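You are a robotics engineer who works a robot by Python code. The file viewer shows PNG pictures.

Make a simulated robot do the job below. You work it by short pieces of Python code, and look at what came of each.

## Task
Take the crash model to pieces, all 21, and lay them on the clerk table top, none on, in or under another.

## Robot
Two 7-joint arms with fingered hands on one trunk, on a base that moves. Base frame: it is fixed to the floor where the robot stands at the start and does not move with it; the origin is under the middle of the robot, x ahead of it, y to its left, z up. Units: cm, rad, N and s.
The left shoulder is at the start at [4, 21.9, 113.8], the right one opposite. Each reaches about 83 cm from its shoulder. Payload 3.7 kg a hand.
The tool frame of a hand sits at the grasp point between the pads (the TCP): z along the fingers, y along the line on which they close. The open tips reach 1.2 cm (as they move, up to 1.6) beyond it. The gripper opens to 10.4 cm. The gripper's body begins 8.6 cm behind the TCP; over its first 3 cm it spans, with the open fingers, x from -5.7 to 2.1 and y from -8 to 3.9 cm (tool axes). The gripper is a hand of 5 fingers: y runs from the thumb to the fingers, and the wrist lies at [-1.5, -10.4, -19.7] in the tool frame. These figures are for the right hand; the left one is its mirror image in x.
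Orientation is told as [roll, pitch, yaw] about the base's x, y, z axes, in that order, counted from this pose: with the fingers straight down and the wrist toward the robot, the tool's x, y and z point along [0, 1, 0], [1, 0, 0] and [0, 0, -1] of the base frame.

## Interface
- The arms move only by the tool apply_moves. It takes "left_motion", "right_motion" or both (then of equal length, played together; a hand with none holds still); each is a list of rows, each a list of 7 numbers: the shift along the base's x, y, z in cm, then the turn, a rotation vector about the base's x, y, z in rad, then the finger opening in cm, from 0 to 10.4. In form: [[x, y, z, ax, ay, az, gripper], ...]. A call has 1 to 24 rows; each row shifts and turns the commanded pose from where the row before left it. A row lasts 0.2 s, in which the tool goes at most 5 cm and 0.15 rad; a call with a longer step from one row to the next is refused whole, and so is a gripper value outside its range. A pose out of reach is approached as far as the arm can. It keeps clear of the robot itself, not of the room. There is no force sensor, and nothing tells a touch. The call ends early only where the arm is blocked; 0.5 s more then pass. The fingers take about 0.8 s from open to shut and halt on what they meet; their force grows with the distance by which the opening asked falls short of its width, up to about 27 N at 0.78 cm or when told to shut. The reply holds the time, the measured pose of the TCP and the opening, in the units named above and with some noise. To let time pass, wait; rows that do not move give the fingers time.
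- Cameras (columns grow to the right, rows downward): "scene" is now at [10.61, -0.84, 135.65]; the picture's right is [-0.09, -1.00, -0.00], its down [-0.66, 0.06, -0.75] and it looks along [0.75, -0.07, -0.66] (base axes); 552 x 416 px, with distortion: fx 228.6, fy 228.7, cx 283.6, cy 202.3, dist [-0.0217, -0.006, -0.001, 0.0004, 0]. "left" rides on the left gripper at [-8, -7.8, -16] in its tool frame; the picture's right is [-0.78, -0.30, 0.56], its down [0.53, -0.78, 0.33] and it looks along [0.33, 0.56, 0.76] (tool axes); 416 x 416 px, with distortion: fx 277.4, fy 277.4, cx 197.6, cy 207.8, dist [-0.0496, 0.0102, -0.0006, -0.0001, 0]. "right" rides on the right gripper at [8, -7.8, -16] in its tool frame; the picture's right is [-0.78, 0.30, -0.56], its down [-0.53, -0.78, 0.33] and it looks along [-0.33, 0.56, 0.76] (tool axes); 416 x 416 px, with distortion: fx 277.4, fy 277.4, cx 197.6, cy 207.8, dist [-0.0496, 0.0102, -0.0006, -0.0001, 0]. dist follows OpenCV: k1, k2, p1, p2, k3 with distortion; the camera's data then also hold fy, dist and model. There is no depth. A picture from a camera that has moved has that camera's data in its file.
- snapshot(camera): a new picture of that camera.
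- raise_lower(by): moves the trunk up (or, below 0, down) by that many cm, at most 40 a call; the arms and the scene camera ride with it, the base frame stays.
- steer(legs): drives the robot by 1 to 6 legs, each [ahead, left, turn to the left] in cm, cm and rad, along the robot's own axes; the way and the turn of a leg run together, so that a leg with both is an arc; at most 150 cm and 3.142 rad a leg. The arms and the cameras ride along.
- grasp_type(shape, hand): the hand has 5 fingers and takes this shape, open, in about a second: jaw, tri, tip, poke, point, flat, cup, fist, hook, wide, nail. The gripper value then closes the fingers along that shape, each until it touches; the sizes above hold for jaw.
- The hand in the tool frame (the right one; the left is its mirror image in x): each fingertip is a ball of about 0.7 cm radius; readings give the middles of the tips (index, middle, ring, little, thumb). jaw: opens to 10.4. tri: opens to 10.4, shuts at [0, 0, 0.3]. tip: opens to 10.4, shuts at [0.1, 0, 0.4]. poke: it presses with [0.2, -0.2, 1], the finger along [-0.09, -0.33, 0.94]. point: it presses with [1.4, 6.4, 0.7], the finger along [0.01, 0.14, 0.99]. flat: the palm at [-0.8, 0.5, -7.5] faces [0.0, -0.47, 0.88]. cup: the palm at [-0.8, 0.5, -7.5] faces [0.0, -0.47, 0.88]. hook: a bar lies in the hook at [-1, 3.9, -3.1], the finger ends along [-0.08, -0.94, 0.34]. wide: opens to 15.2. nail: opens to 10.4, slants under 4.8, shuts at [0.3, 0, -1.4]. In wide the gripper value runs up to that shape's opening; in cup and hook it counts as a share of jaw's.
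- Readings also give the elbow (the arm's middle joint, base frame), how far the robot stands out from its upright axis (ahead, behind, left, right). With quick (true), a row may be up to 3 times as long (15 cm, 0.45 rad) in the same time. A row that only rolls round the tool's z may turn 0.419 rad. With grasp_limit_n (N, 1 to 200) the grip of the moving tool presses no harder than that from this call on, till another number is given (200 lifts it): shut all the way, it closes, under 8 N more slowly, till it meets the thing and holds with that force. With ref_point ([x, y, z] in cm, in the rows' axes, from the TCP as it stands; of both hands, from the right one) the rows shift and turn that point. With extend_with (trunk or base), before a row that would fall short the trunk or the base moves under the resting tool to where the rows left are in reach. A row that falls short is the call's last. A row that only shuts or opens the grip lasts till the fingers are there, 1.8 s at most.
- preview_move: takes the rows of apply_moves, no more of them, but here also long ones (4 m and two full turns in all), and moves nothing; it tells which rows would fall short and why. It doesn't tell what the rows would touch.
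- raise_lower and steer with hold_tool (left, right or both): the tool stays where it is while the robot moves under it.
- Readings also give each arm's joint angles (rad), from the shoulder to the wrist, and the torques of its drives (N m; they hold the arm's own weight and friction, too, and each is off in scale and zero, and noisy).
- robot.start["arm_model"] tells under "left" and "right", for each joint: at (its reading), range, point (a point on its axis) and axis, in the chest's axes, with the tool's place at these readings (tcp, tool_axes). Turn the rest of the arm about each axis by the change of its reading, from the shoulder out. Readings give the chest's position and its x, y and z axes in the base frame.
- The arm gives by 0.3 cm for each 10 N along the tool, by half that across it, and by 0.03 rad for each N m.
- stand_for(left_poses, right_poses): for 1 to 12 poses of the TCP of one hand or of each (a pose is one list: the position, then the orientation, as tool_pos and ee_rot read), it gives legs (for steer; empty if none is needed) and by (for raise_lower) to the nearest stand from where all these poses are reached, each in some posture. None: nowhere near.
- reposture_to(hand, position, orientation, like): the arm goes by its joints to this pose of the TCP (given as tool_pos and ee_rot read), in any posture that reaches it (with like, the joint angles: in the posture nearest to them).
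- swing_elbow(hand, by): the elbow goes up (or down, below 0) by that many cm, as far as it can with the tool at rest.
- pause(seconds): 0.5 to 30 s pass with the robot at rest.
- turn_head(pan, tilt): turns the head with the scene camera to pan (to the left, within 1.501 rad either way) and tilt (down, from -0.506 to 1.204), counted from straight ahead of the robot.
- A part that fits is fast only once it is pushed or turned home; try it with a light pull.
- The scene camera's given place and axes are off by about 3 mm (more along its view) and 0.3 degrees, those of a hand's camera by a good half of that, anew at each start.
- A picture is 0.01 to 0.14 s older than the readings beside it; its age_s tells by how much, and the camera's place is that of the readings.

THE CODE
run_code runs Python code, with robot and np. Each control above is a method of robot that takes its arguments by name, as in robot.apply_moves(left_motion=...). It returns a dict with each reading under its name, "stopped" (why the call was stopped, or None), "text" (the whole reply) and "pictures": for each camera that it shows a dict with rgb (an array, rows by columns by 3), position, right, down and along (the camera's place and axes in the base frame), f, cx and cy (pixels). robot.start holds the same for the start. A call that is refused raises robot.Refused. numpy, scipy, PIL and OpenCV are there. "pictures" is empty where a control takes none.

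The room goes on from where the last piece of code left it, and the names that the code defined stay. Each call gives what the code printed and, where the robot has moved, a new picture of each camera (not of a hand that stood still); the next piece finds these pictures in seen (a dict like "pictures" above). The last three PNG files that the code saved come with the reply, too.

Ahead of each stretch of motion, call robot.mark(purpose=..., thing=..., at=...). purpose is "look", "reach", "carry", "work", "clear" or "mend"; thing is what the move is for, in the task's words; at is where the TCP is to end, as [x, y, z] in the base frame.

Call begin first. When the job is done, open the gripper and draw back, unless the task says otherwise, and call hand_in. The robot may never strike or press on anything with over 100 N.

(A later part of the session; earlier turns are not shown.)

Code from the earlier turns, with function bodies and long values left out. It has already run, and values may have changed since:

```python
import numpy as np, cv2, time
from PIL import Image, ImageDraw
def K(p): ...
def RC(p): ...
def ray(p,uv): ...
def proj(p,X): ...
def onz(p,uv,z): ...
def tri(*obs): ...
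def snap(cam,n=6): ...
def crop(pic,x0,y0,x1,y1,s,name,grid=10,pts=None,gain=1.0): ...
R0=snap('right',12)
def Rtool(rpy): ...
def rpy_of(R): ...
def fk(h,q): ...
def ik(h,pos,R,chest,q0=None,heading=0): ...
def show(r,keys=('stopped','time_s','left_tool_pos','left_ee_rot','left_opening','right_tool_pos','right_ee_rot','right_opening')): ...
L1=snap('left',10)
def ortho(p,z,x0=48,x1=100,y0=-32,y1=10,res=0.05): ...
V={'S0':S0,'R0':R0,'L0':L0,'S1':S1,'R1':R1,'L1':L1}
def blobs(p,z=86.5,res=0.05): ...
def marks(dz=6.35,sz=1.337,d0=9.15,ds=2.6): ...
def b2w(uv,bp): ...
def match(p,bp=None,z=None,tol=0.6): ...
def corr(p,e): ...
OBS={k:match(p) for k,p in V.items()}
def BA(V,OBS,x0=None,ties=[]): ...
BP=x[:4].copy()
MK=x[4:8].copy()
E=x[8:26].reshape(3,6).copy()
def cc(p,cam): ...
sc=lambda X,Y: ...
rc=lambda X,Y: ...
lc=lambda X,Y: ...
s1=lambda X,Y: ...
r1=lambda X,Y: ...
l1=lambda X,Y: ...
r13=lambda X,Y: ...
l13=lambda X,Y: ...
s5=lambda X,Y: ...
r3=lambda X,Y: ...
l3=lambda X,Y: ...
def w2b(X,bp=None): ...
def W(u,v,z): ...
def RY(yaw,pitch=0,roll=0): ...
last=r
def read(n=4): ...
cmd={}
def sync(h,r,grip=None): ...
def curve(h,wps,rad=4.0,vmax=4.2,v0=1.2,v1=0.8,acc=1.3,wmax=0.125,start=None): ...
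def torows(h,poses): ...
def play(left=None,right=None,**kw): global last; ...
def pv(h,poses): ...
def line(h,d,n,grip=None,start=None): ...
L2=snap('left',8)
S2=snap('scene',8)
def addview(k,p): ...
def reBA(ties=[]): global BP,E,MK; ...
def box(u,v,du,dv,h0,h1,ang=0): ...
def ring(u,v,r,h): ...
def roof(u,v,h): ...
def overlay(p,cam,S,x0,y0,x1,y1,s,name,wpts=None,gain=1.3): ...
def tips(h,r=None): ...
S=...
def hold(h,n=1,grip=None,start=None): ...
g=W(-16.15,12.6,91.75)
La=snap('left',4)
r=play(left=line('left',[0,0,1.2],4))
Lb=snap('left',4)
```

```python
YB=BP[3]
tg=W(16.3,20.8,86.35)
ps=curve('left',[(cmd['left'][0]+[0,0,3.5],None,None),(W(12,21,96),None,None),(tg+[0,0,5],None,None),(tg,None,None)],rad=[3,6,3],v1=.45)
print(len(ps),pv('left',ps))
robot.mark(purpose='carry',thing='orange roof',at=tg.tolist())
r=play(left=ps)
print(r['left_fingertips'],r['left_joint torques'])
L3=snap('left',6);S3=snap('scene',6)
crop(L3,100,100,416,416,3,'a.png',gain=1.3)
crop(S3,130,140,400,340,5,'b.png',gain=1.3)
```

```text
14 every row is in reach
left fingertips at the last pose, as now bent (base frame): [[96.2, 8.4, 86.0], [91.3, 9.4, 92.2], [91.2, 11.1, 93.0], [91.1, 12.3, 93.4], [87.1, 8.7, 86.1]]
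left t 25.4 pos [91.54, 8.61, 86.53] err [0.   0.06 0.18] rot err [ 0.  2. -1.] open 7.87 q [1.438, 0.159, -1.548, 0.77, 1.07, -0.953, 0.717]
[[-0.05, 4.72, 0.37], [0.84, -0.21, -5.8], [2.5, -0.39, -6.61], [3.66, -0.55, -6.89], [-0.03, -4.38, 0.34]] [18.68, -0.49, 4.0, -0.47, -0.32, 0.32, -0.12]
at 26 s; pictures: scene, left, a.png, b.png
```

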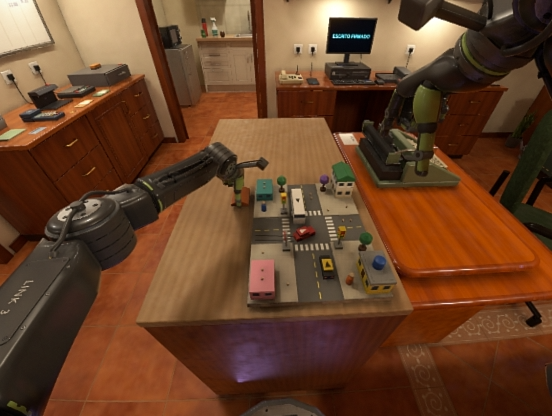

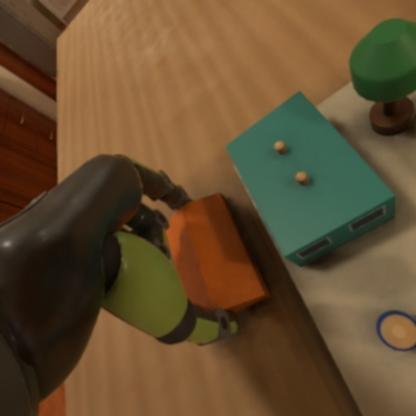

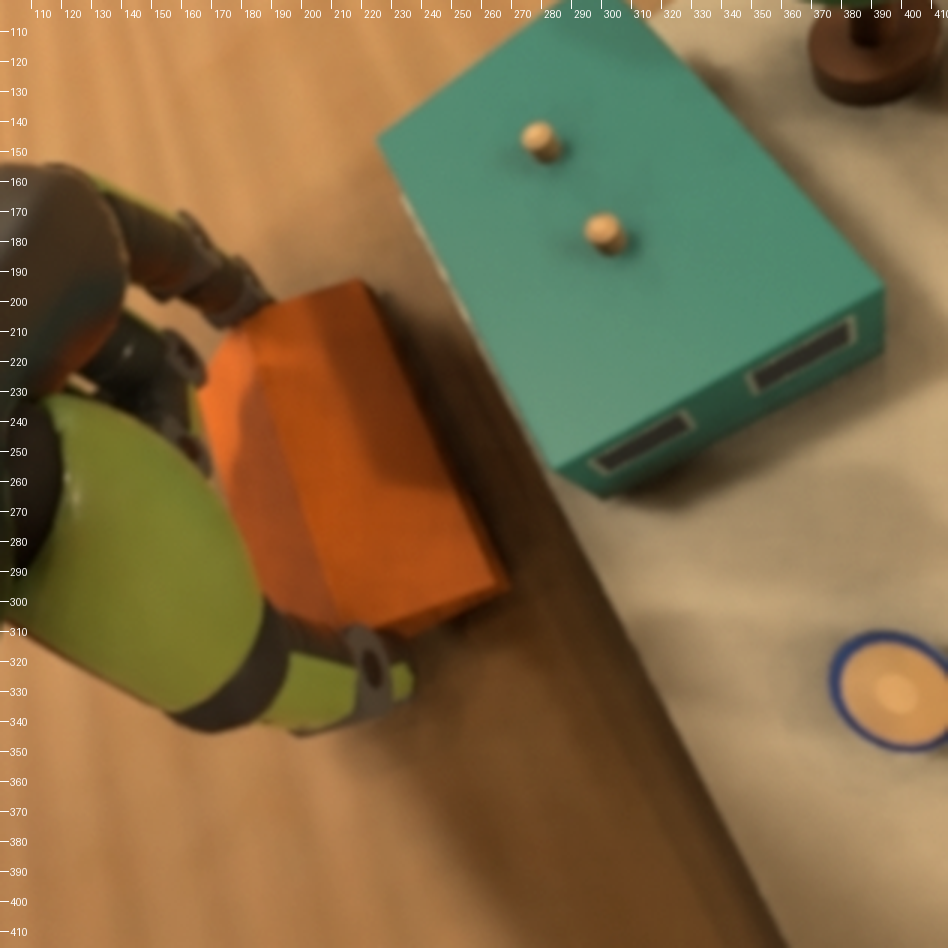

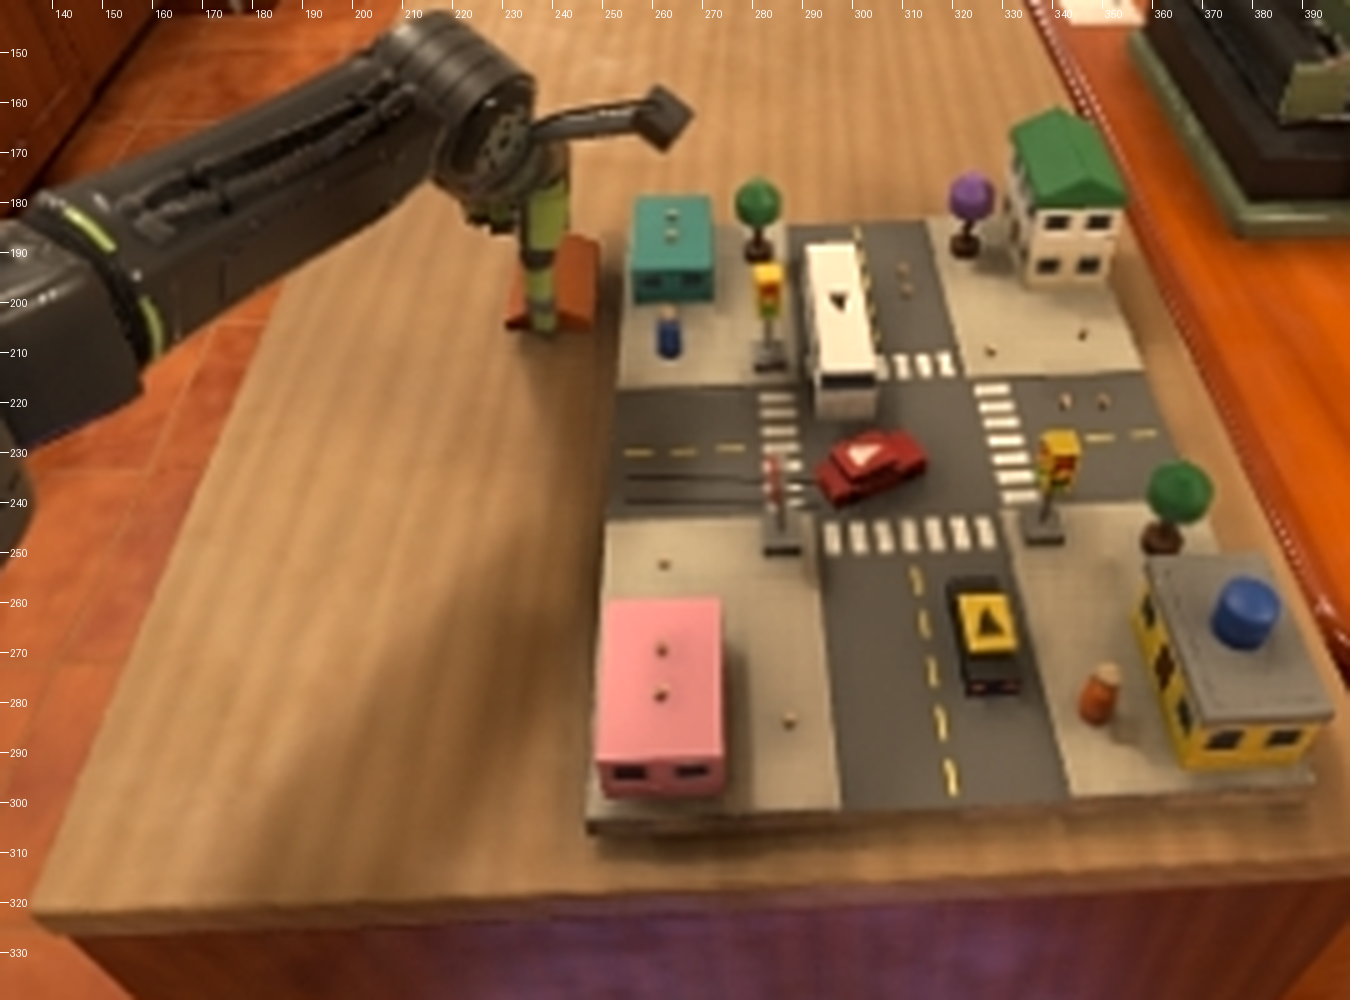

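```python
addview('S3',S3)
def cv(k): return cc(V[k],k[0])
V['L3']=L3;OBS['L3']=(np.zeros(0,int),np.zeros((0,2)))
crop(L3,200,0,416,380,3,'a.png',gain=1.5)
S=box(16.1,12.55,7.7,5.1,.2,3.55)+ring(16.85,6.97,.9,.2)+ring(16.85,6.97,.9,.9)+ring(16.85,6.97,1.4,4.2)+ring(7.9,12.72,.75,3)+box(0,0,41.6,31.7,-1.8,0.2)
overlay(L3,'L',S,150,0,416,416,3,'b.png',wpts=tips('left'),gain=1.6)
S=box(-16.15,12.55,7.7,5.1,.2,3.8)+box(-16.1,-12.6,8.1,5.5,4.2,5.0)
overlay(S3,'S',S,235,230,405,320,8,'c.png')
```

```text
S3 29
at 26 s; pictures: a.png, b.png, c.png
```

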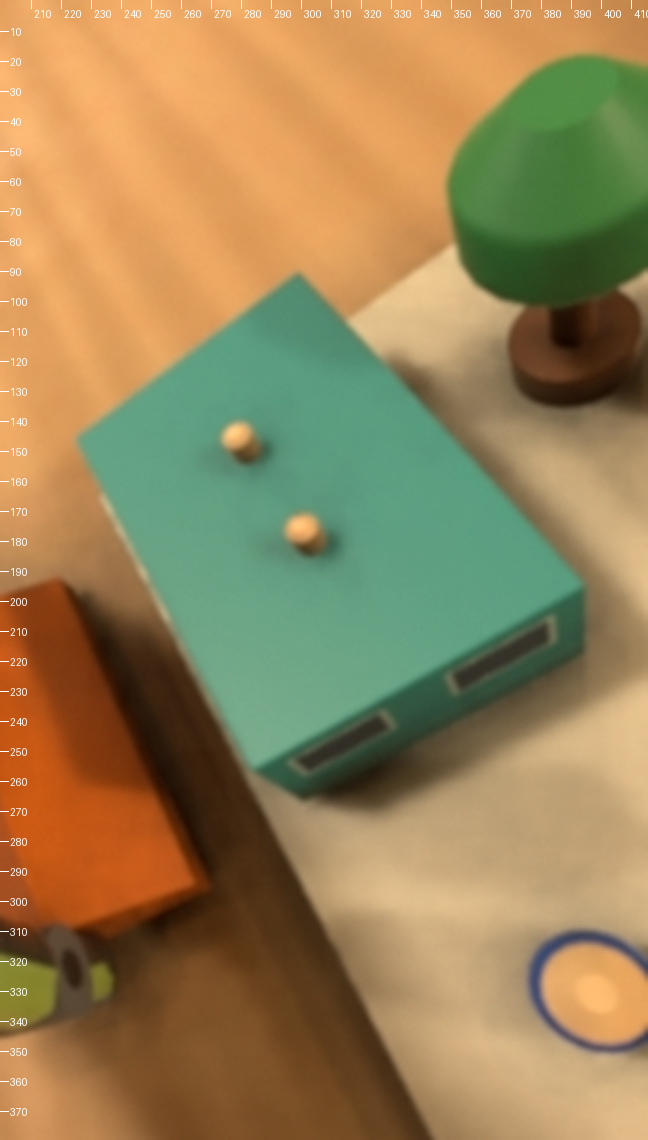

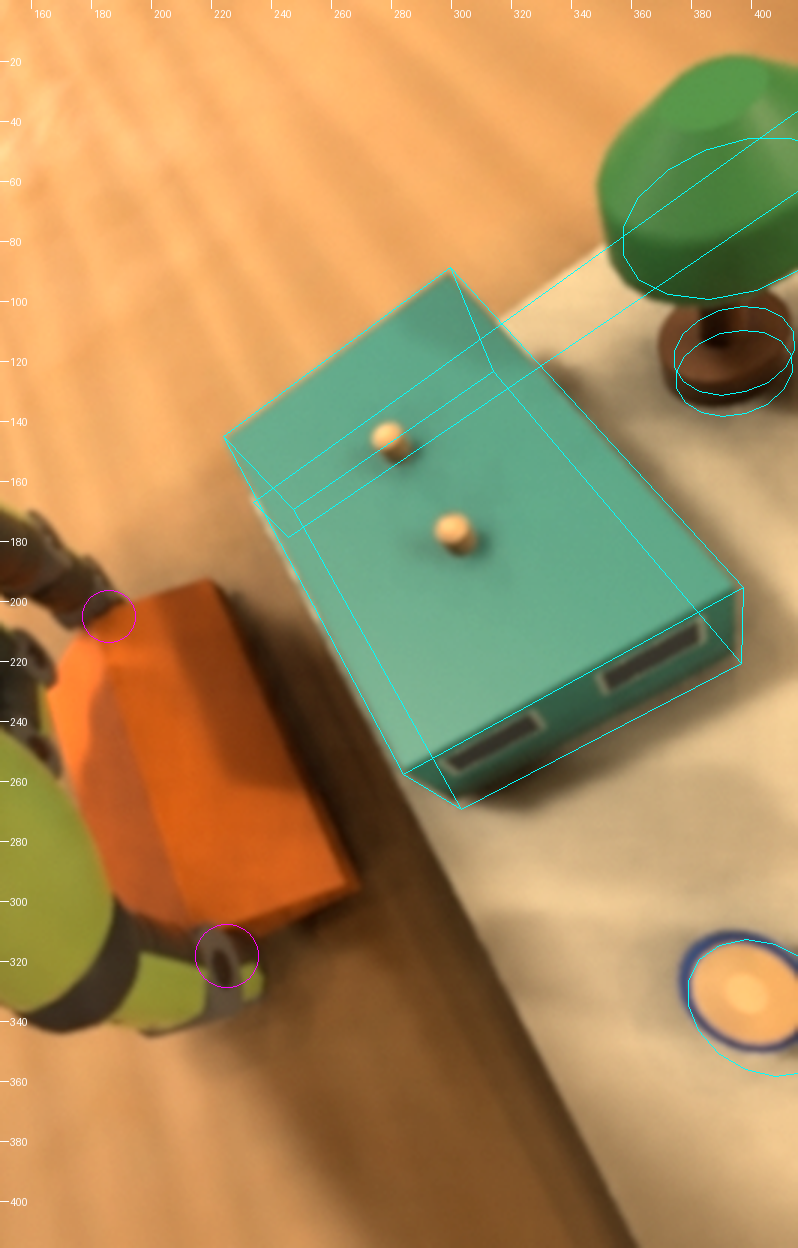

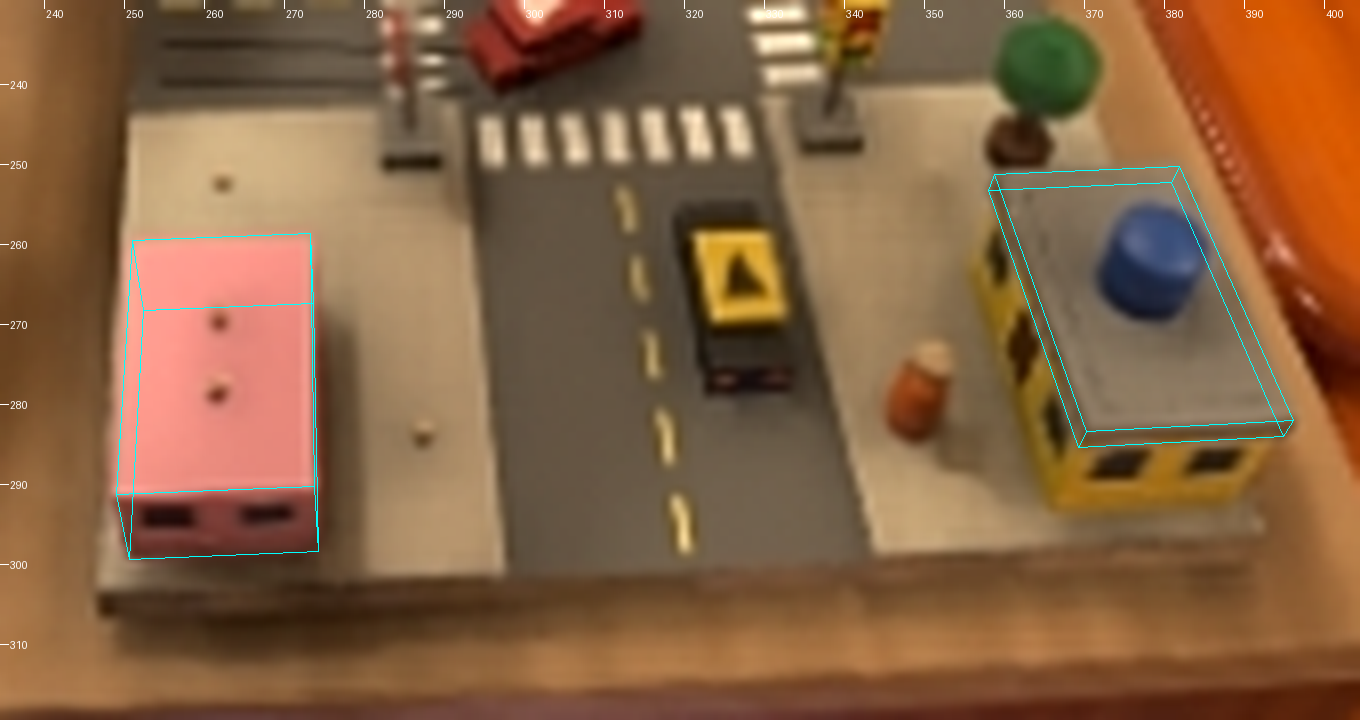

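```python
r=play(left=line('left',[0,0,-0.22],1))
print(r['left_joint torques'])
La=snap('left',4)
robot.mark(purpose='clear',thing='orange roof',at=(cmd['left'][0]+[0,0,5]).tolist())
r=play(left=hold('left',1,9.4))
print(r['left_fingertips'],r['left_joint torques'])
Lb=snap('left',4)
g=W(-16.15,12.55,89.6)
robot.mark(purpose='reach',thing='pink house',at=g.tolist())
ps=curve('left',[(cmd['left'][0]+[0,0,4],None,None),(W(8,20.5,96),None,9.8),(g+[0,0,7],None,None),(g+[0,0,3.5],None,None)],rad=[2,6,3])
r=play(left=ps)
L4=snap('left',6);S4=snap('scene',6)
a=np.hstack([np.array(crop(La,140,170,300,350,4,None,gain=1.5)),np.array(crop(Lb,140,170,300,350,4,None,gain=1.5))]);Image.fromarray(a).save('a.png')
overlay(L4,'L',box(-16.15,12.55,7.7,5.1,.2,3.8)+box(-6.8,6.8,2,2,.2,.9)+box(16.3,20.8,8.1,5.5,-1.8,-1.4),60,0,416,380,3,'b.png',wpts=tips('left'))
```

```text
left t 28.1 pos [91.53, 8.6, 86.5] err [-0.01  0.05  0.37] rot err [ 0.  1. -1.] open 7.85 q [1.438, 0.159, -1.548, 0.77, 1.068, -0.951, 0.719]
[16.28, -1.22, 3.24, -0.37, -0.15, 0.3, 0.0]
left t 29.6 pos [91.53, 8.42, 86.22] err [-0.01 -0.13  0.09] rot err [ 0.  2. -1.] open 9.38 q [1.433, 0.157, -1.55, 0.768, 1.065, -0.948, 0.721]
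[[0.01, 5.3, 0.32], [0.91, -0.39, -4.71], [2.44, -0.58, -5.68], [3.69, -0.67, -6.45], [-0.05, -5.49, 0.31]] [20.6, -0.45, 4.15, 0.03, -0.38, 0.56, 0.04]
left t 32.8 pos [58.79, 1.74, 93.18] err [ 0.05 -0.06  0.08] rot err [ 0.  2. -1.] open 9.51 q [1.585, 0.368, -1.627, 2.241, 0.923, -1.684, 1.805]
at 33 s; pictures: scene, left, a.png, b.png
```

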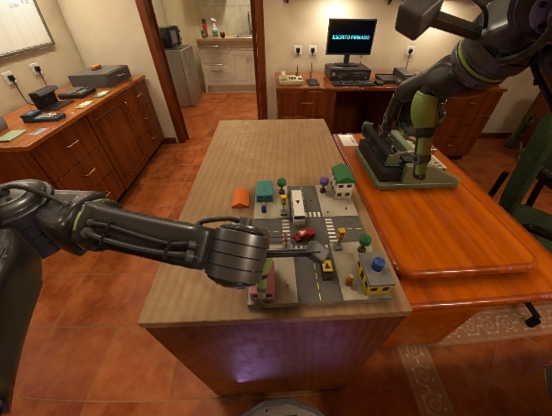

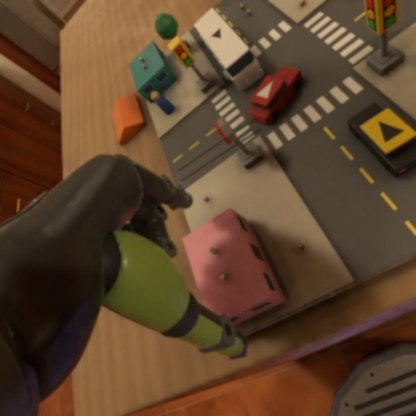

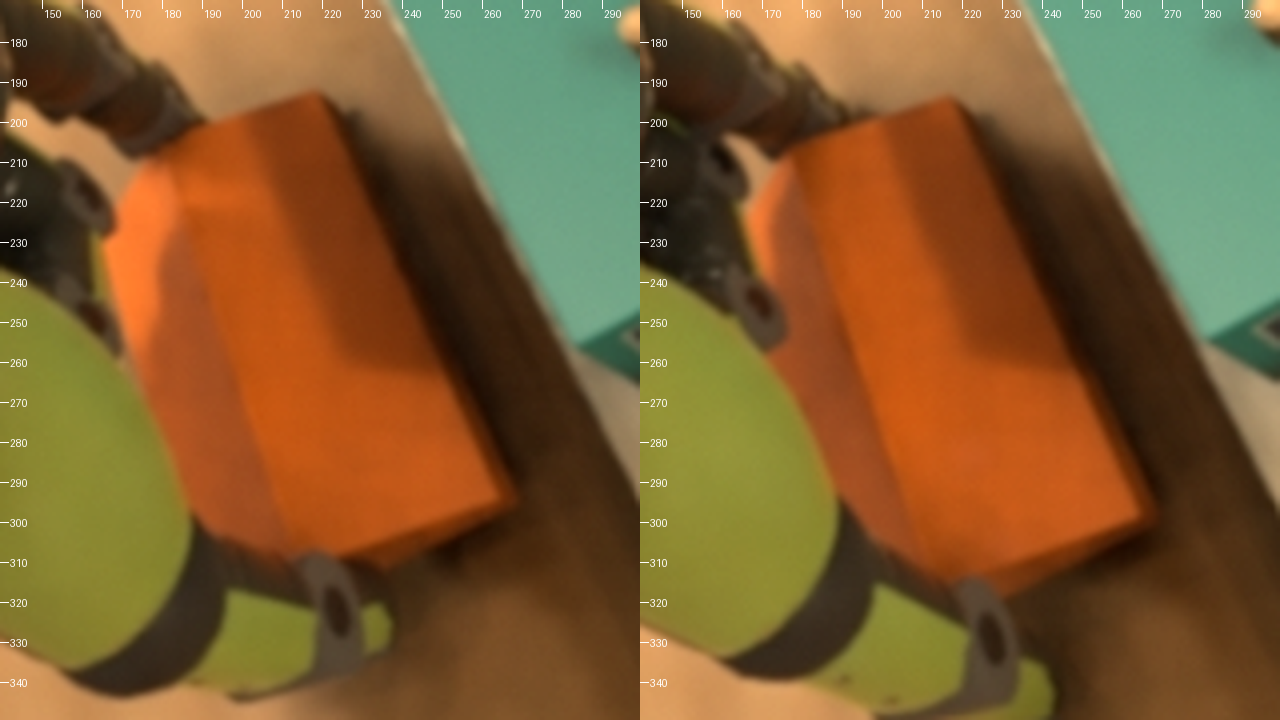

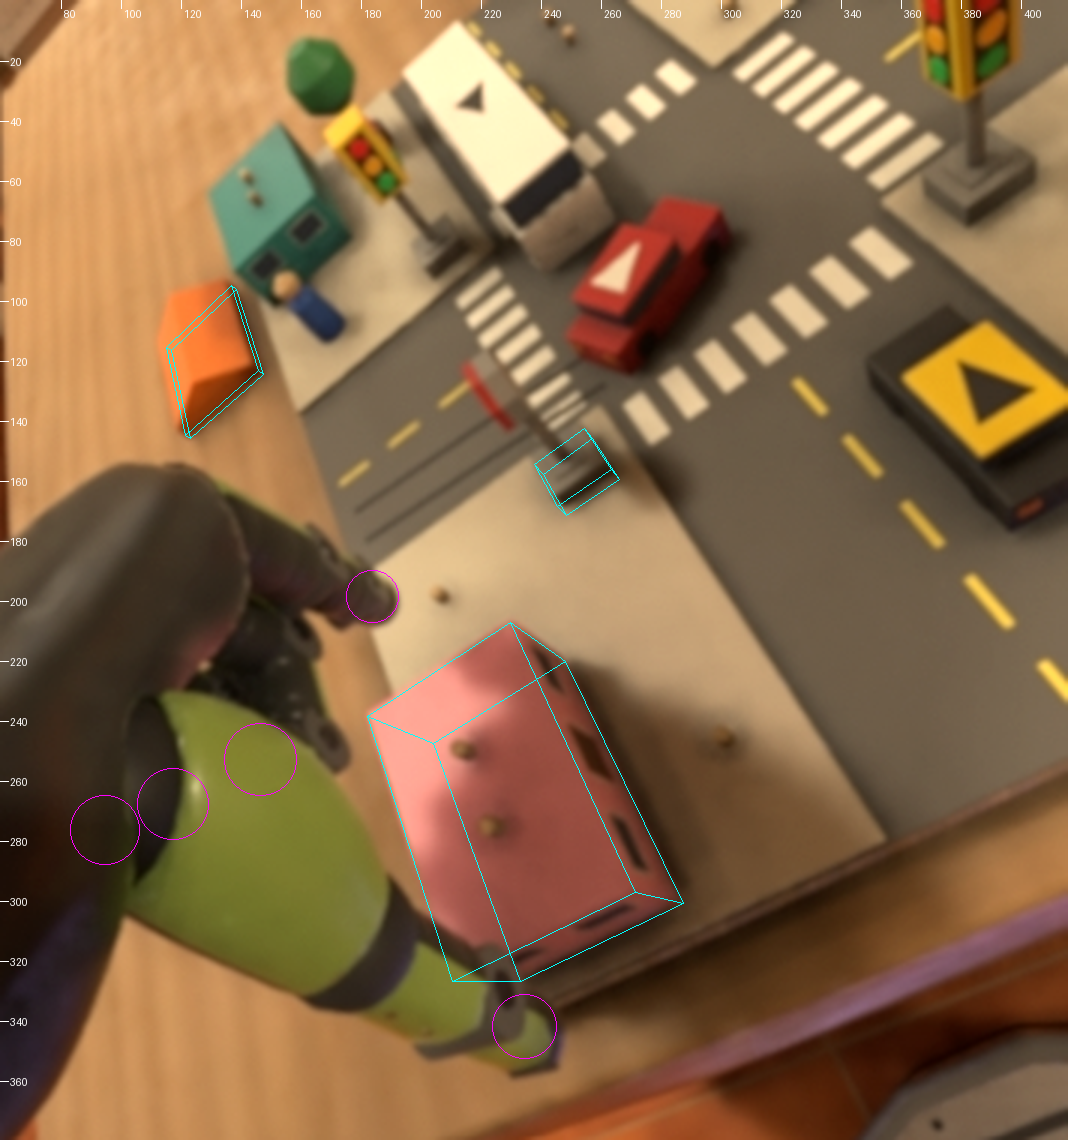

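```python
addview('L4',L4);addview('S4',S4);reBA()
Lrel=Lb
def two(ims,name):
    h=max(i.size[1] for i in ims);w=sum(i.size[0] for i in ims);o=Image.new('RGB',(w,h));x=0
    for i in ims:o.paste(i,(x,0));x+=i.size[0]
    o.save(name)
two([crop(L4,100,85,160,155,10,None,gain=1.4),crop(S4,222,178,262,218,16,None,gain=1.3)],'a.png')
crop(Lb,160,180,290,330,7,'b.png',gain=1.7)
print(Lb['position'],La['position'])
```

```text
L4 33
S4 22
[74.348, -11.467, 86.662, -0.046, 6.401, 1.348, 9.231, 2.605] [0.173, 0.139, 0.19, 0.002]
[[ 0.18  0.06  0.47 -0.01 -0.26  0.4 ]
 [ 0.06 -0.11 -0.33  0.12 -0.14 -0.03]
 [ 0.08  0.09  0.05  0.3  -0.11  0.16]]
rms 0.9771974908294717 [-0.02 -0.05  0.  ]
[ 83.25   0.82 102.3 ] [ 83.23   0.89 102.57]
at 33 s; pictures: a.png, b.png
```

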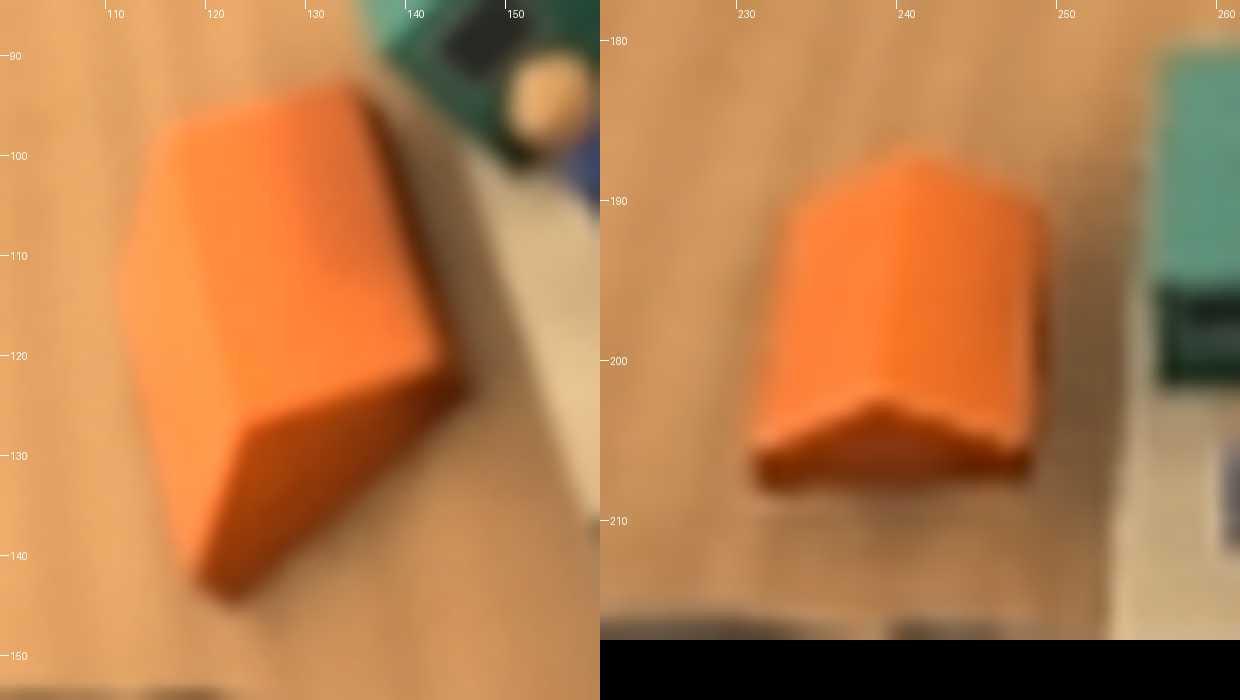

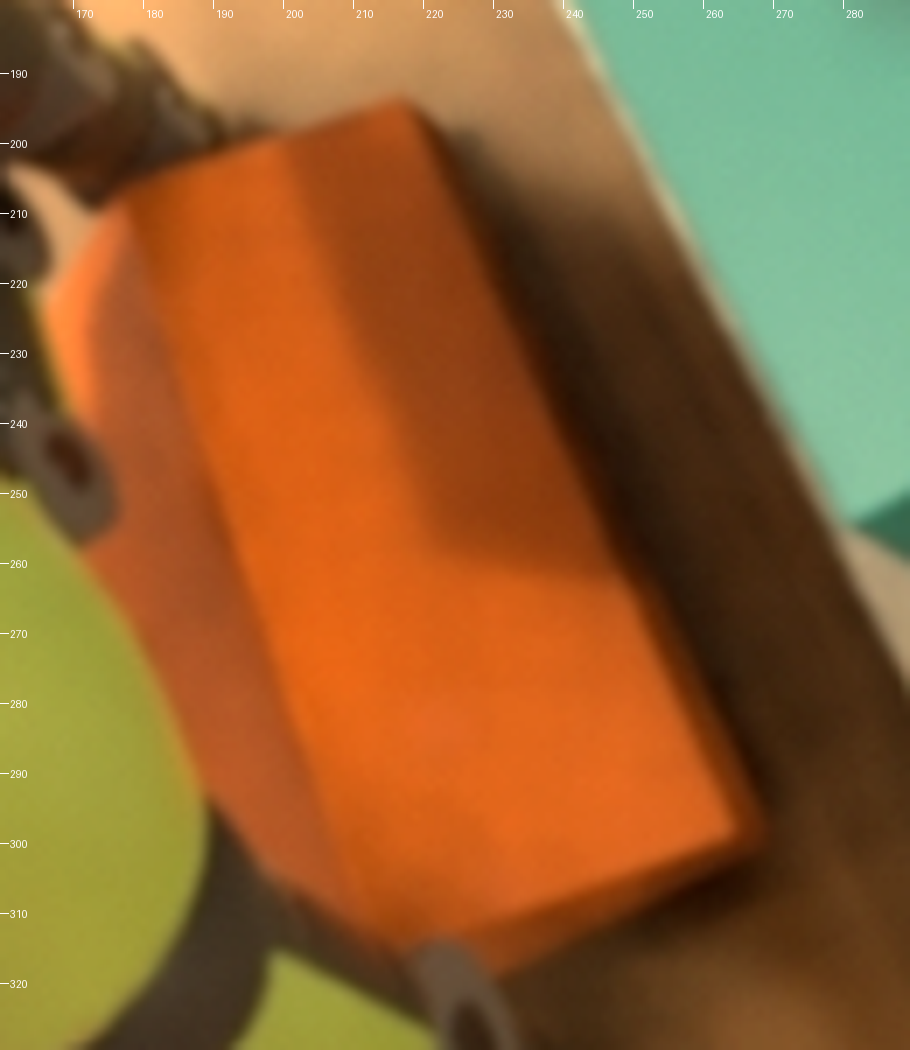

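```python
a=lambda X,Y:(cc(L4,'L'),(100+X/10-.5,85+Y/10-.5))
b=lambda X,Y:(cc(S4,'S'),(222+(X-600)/16-.5,178+Y/16-.5))
c=lambda X,Y:(cc(Lb,'L'),(160+X/7-.5,180+Y/7-.5))
for k,o in {'eave NR':[a(443,362),b(1030,446),c(738,832)],'bot NR':[a(474,398),b(1030,483),c(772,850)],'eave FR':[a(350,74),b(1042,203),c(404,95)],'ridge far':[a(167,122),b(918,152),c(125,190)],'ridge near':[a(247,430),b(880,400),c(372,945)]}.items():
    X,e=tri(*o);print(k,X,w2b(X),e)
```

```text
eave NR [86.95  5.77 86.06] [11.8  17.79 -0.6 ] [0.03 0.04 0.02]
bot NR [86.86  5.85 85.23] [11.71 17.87 -1.44] [0.03 0.03 0.02]
eave FR [95.26  5.56 85.88] [20.11 17.97 -0.78] [0.12 0.16 0.06]
ridge far [95.05  8.13 87.66] [19.79 20.52  1.  ] [0.09 0.12 0.04]
ridge near [87.27  8.66 87.3 ] [12.   20.7   0.64] [0.01 0.04 0.04]
at 33 s; pictures: none, as the robot has not moved
```

```python
ZT=85.2;YB=BP[3]
def grab(h,g,name,op=None,force=15,R=None,pull=1.3):
    robot.mark(purpose='reach',thing=name,at=np.array(g).tolist())
    r=play(**{h:curve(h,[(g,R,op)],v1=.6)})
    robot.mark(purpose='work',thing=name,at=(np.array(g)+[0,0,pull]).tolist())
    r=play(**{h:hold(h,1,0.0)},grasp_limit_n=force)
    print('  tips',r[h+'_fingertips'][0],r[h+'_fingertips'][4],r[h+'_joint torques'])
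    A=snap(h,3);z0=r[h+'_tool_pos'][2]
    r=play(**{h:line(h,[0,0,pull],3)})
    print('  tips',r[h+'_fingertips'][0],r[h+'_fingertips'][4],r[h+'_joint torques'])
    Bq=snap(h,3)
    bx=(130,150,330,370) if h=='left' else (70,150,270,370)
    two([crop(A,*bx,3,None,gain=1.4),crop(Bq,*bx,3,None,gain=1.4)],'a.png')
    return z0
z0=grab('left',W(-16.15,12.6,89.6),'pink house',op=9.6,force=20)
```

```text
left t 34.1 pos [58.73, 1.79, 89.7] err [-0.06 -0.07  0.1 ] rot err [ 0.  1. -1.] open 9.36 q [1.513, 0.367, -1.695, 2.227, 0.812, -1.655, 1.822]
left t 35.8 pos [58.68, 1.81, 89.66] err [-0.11 -0.05  0.06] rot err [ 0.  4. -1.] open 7.69 q [1.511, 0.367, -1.695, 2.225, 0.815, -1.653, 1.822]
  tips [-0.02, 4.59, 0.5] [0.03, -4.01, 0.22] [14.0, 0.65, 5.63, -0.32, -0.75, -0.14, -0.06]
left t 36.9 pos [58.84, 1.83, 90.81] err [ 0.05 -0.03 -0.09] rot err [0. 3. 2.] open 7.68 q [1.534, 0.372, -1.663, 2.236, 0.852, -1.67, 1.812]
  tips [-0.02, 4.59, 0.5] [0.03, -4.01, 0.22] [14.37, 0.31, 5.92, -0.09, -0.68, -0.16, -0.05]
at 37 s; pictures: scene, left, a.png
```

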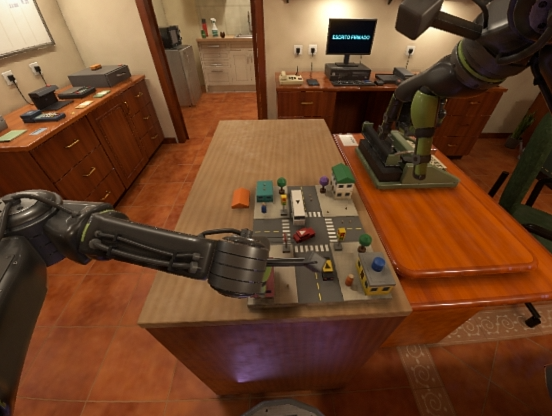

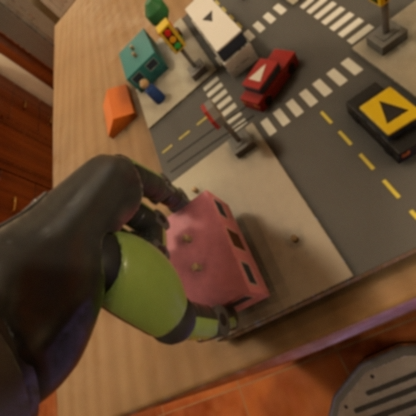

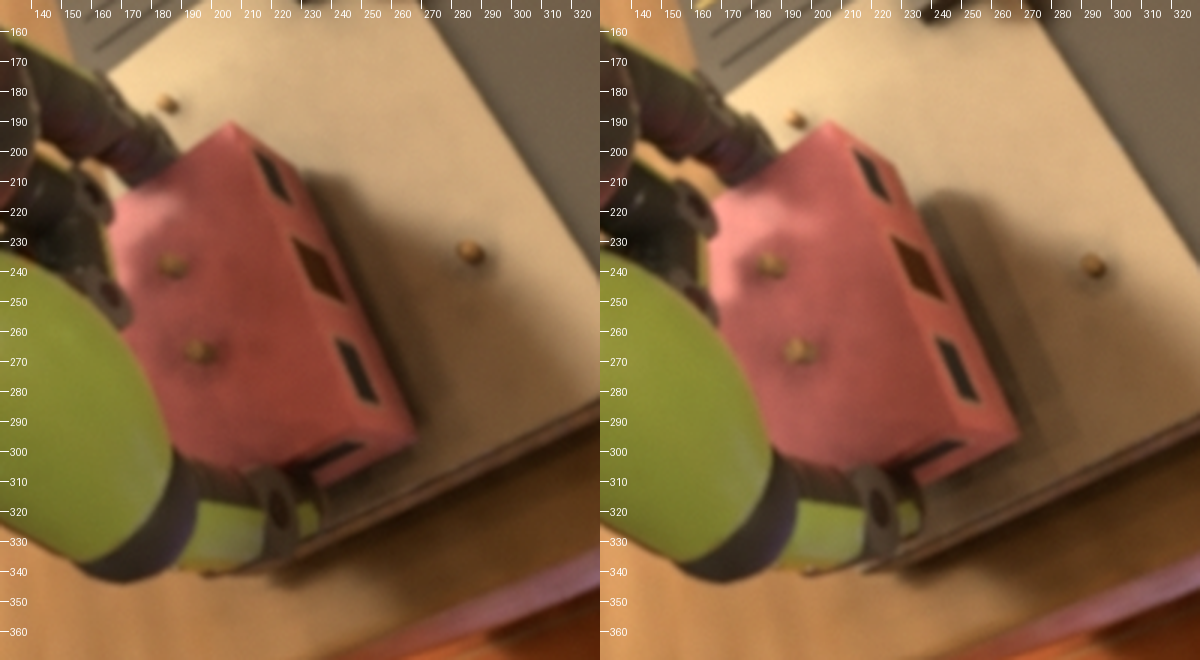

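```python
def carry(h,tg,name,R=None,zc=97,via=None,up=3.0):
    p0=cmd[h][0]
    w=[(np.array([p0[0],p0[1],zc]),None,None)]
    if via is not None: w+=[(np.array(v,float),None,None) for v in via]
    w+=[(np.array([tg[0],tg[1],zc]),R,None),(tg,None,None)]
    ps=curve(h,w,rad=[up]+[6]*(len(w)-3)+[3],v1=.45,v0=1.5)
    t=pv(h,ps)
    if not t.startswith('every row'): print(t);raise RuntimeError('reach')
    robot.mark(purpose='carry',thing=name,at=np.array(tg).tolist())
    r=play(**{h:ps});print('  torq',r[h+'_joint torques']);return r
r=carry('left',W(16.3,28.4,88.05),'pink house',zc=95)
La=snap('left',3)
robot.mark(purpose='clear',thing='pink house',at=(cmd['left'][0]+[0,0,5]).tolist())
r=play(left=hold('left',1,9.2));print(r['left_joint torques'])
Lb=snap('left',3)
two([crop(La,130,150,330,370,3,None,gain=1.4),crop(Lb,130,150,330,370,3,None,gain=1.4)],'a.png')
two([crop(L2,220,125,290,195,8,None,gain=1.6),crop(R0,55,88,95,135,12,None,gain=1.6),crop(L1,370,155,410,205,11,None,gain=1.6)],'b.png')
```

```text
left t 42.2 pos [92.0, 16.41, 88.0] err [ 0.08  0.25 -0.05] rot err [-1.  1.  2.] open 7.66 q [1.421, 0.325, -1.487, 0.838, 1.1, -0.937, 0.592]
  torq [20.84, 0.51, 4.9, 0.46, -0.39, 0.73, 0.05]
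left t 43.5 pos [91.97, 16.29, 87.92] err [ 0.05  0.13 -0.13] rot err [-1.  1.  2.] open 9.51 q [1.421, 0.325, -1.489, 0.843, 1.098, -0.939, 0.595]
[20.27, -0.33, 4.68, 0.12, -0.33, 0.67, 0.02]
at 44 s; pictures: scene, left, a.png, b.png
```

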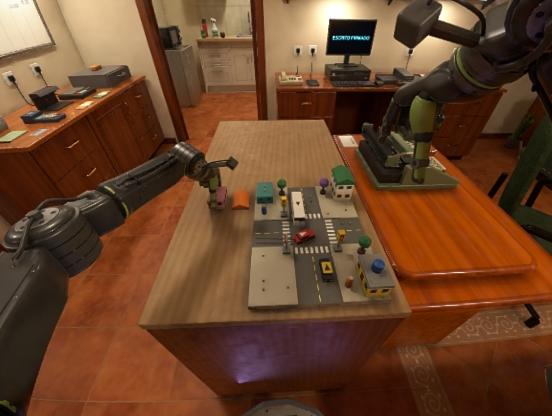

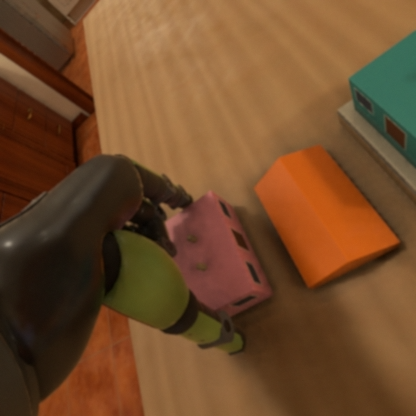

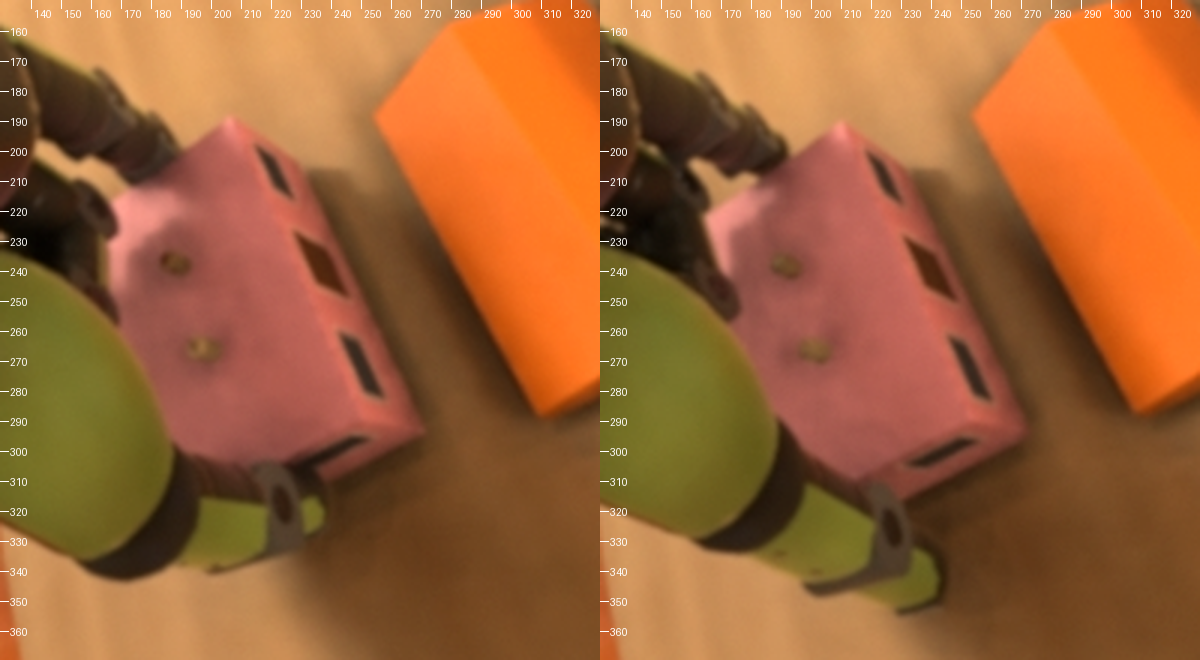

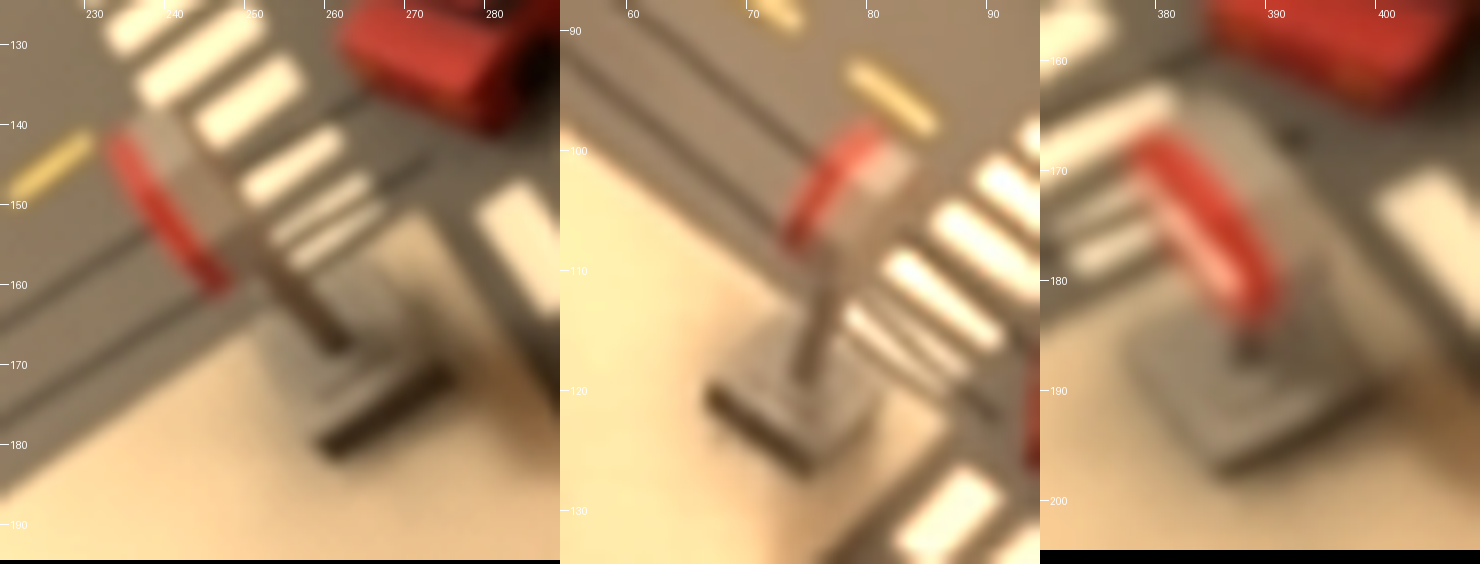

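```python
def goto(h,g,name,R=None,op=None,zc=98,above=4.0,via=None,at=None):
    """rise from the present place, cross at zc, stop 'above' over the grasp g"""
    p0=cmd[h][0];g=np.array(g,float)
    w=[(np.array([p0[0],p0[1],max(zc,p0[2]+.01)]),None,None)] if p0[2]<zc else []
    if via is not None: w+=[(np.array(v,float),None,None) for v in via]
    if zc>g[2]+above+.5: w+=[(np.array([g[0],g[1],zc]),R,op),(g+[0,0,above],None,None)]
    else: w+=[(g+[0,0,above],R,op)]
    ps=curve(h,w,rad=[3]+[5]*len(w),v0=1.3)
    t=pv(h,ps+line(h,[0,0,-above],1,start=ps[-1]))
    if not t.startswith('every row'): print(t);raise RuntimeError('reach')
    robot.mark(purpose='reach',thing=name,at=g.tolist())
    return play(**{h:ps})
def gtips(h,g,R,op):
    return [g+R@np.array([0,s*(op/2+.7),.35]) for s in (1,-1)]
g=W(-6.85,6.9,92.7)
r=goto('left',g,'stop sign',R=RY(-np.pi/2),op=3.5,zc=98.5,above=3.5)
print(r['left_fingertips'])
L5=snap('left',6);S5=snap('scene',4)
overlay(L5,'L',box(-6.85,6.85,2.3,1.1,4.55,6.85)+box(-6.8,6.8,2,2,.2,.9),100,130,330,360,5,'a.png',wpts=list(tips('left'))+gtips('left',g,cmd['left'][1],1.1))
```

```text
left t 49.7 pos [67.94, -4.04, 96.45] err [0.12 0.22 0.25] rot err [ 1. -3.  2.] open 3.26 q [1.422, 0.325, -1.281, 1.477, 1.71, -1.227, -0.522]
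[[-0.11, 2.43, 0.33], [0.9, -0.31, -4.7], [2.45, -0.72, -5.52], [3.56, -0.79, -6.05], [0.03, -2.48, 0.21]]
at 50 s; pictures: scene, left, a.png
```

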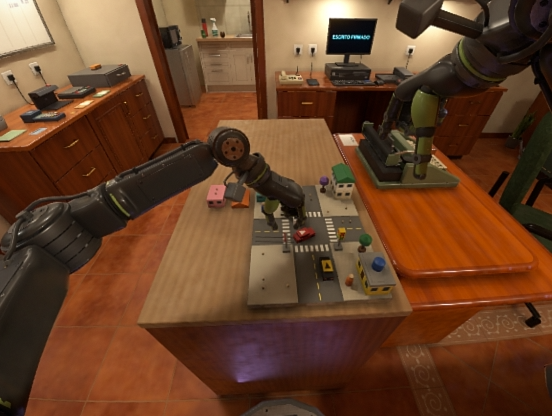

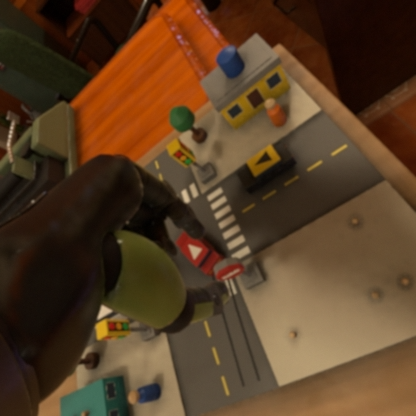

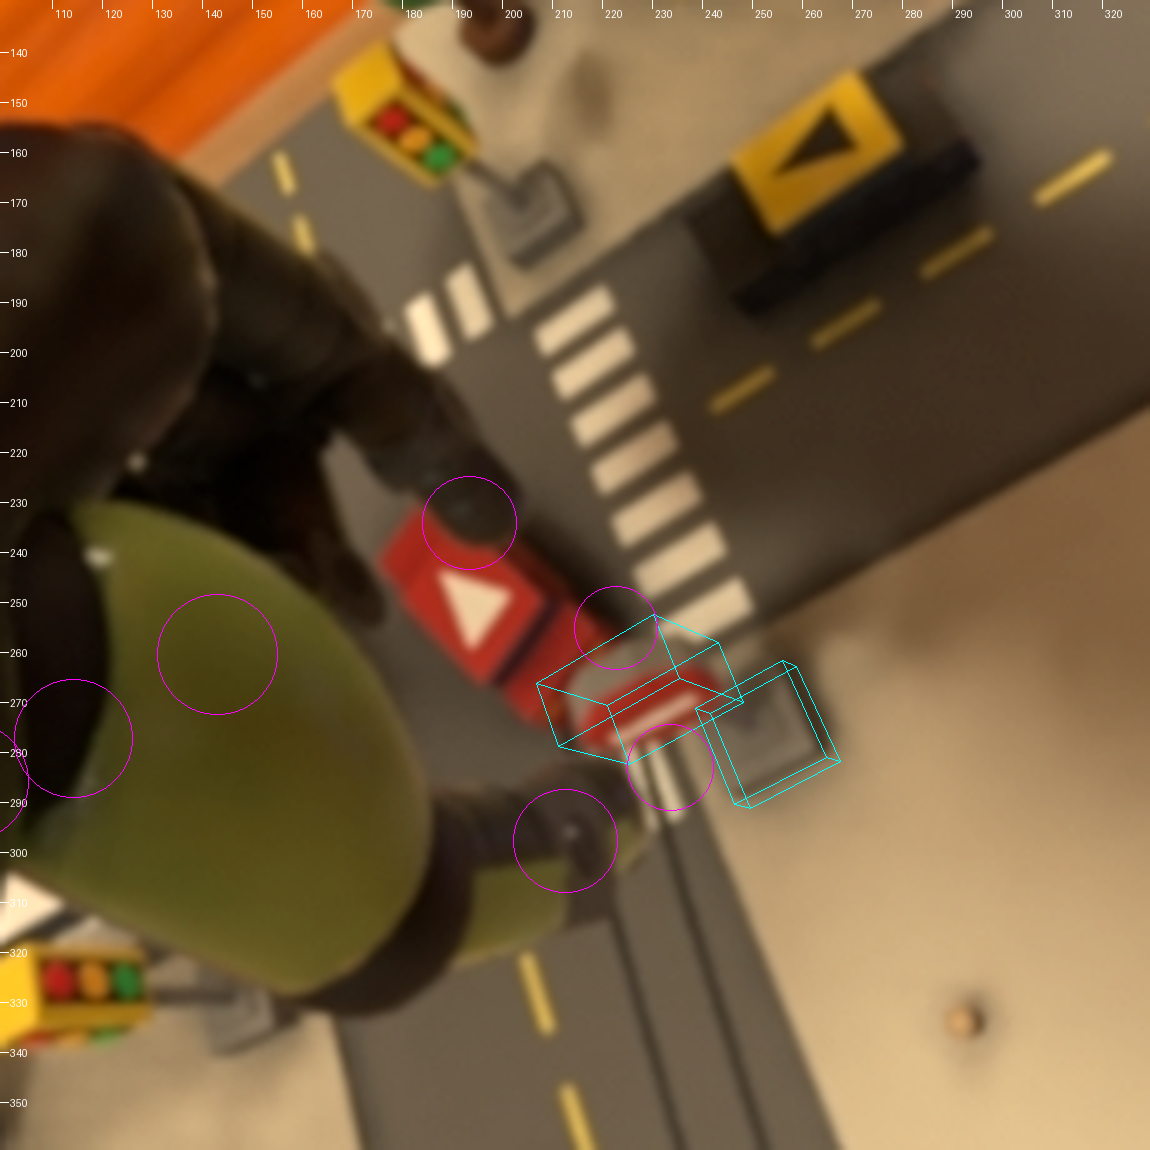

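```python
addview('L5',L5)
z0=grab('left',g,'stop sign',op=3.2,force=12)
```

```text
L5 18
left t 50.9 pos [67.77, -4.11, 92.8] err [-0.05  0.15  0.1 ] rot err [ 1. -3.  2.] open 3.14 q [1.358, 0.328, -1.304, 1.478, 1.667, -1.18, -0.548]
left t 52.8 pos [67.76, -4.13, 92.82] err [-0.06  0.13  0.12] rot err [ 1. -3.  2.] open 0.35 q [1.356, 0.328, -1.304, 1.478, 1.667, -1.18, -0.548]
  tips [-0.17, 0.67, 0.43] [-0.02, -1.24, 0.33] [16.85, 0.07, 6.44, 0.53, 0.3, 0.59, -0.02]
left t 53.9 pos [67.91, -4.16, 94.11] err [0.09 0.1  0.11] rot err [ 1. -3.  2.] open 0.26 q [1.386, 0.33, -1.307, 1.477, 1.689, -1.189, -0.543]
  tips [-0.09, 0.71, 0.42] [-0.02, -1.24, 0.33] [17.39, -0.62, 6.6, 0.14, 0.35, 0.65, -0.03]
at 54 s; pictures: scene, left, a.png
```

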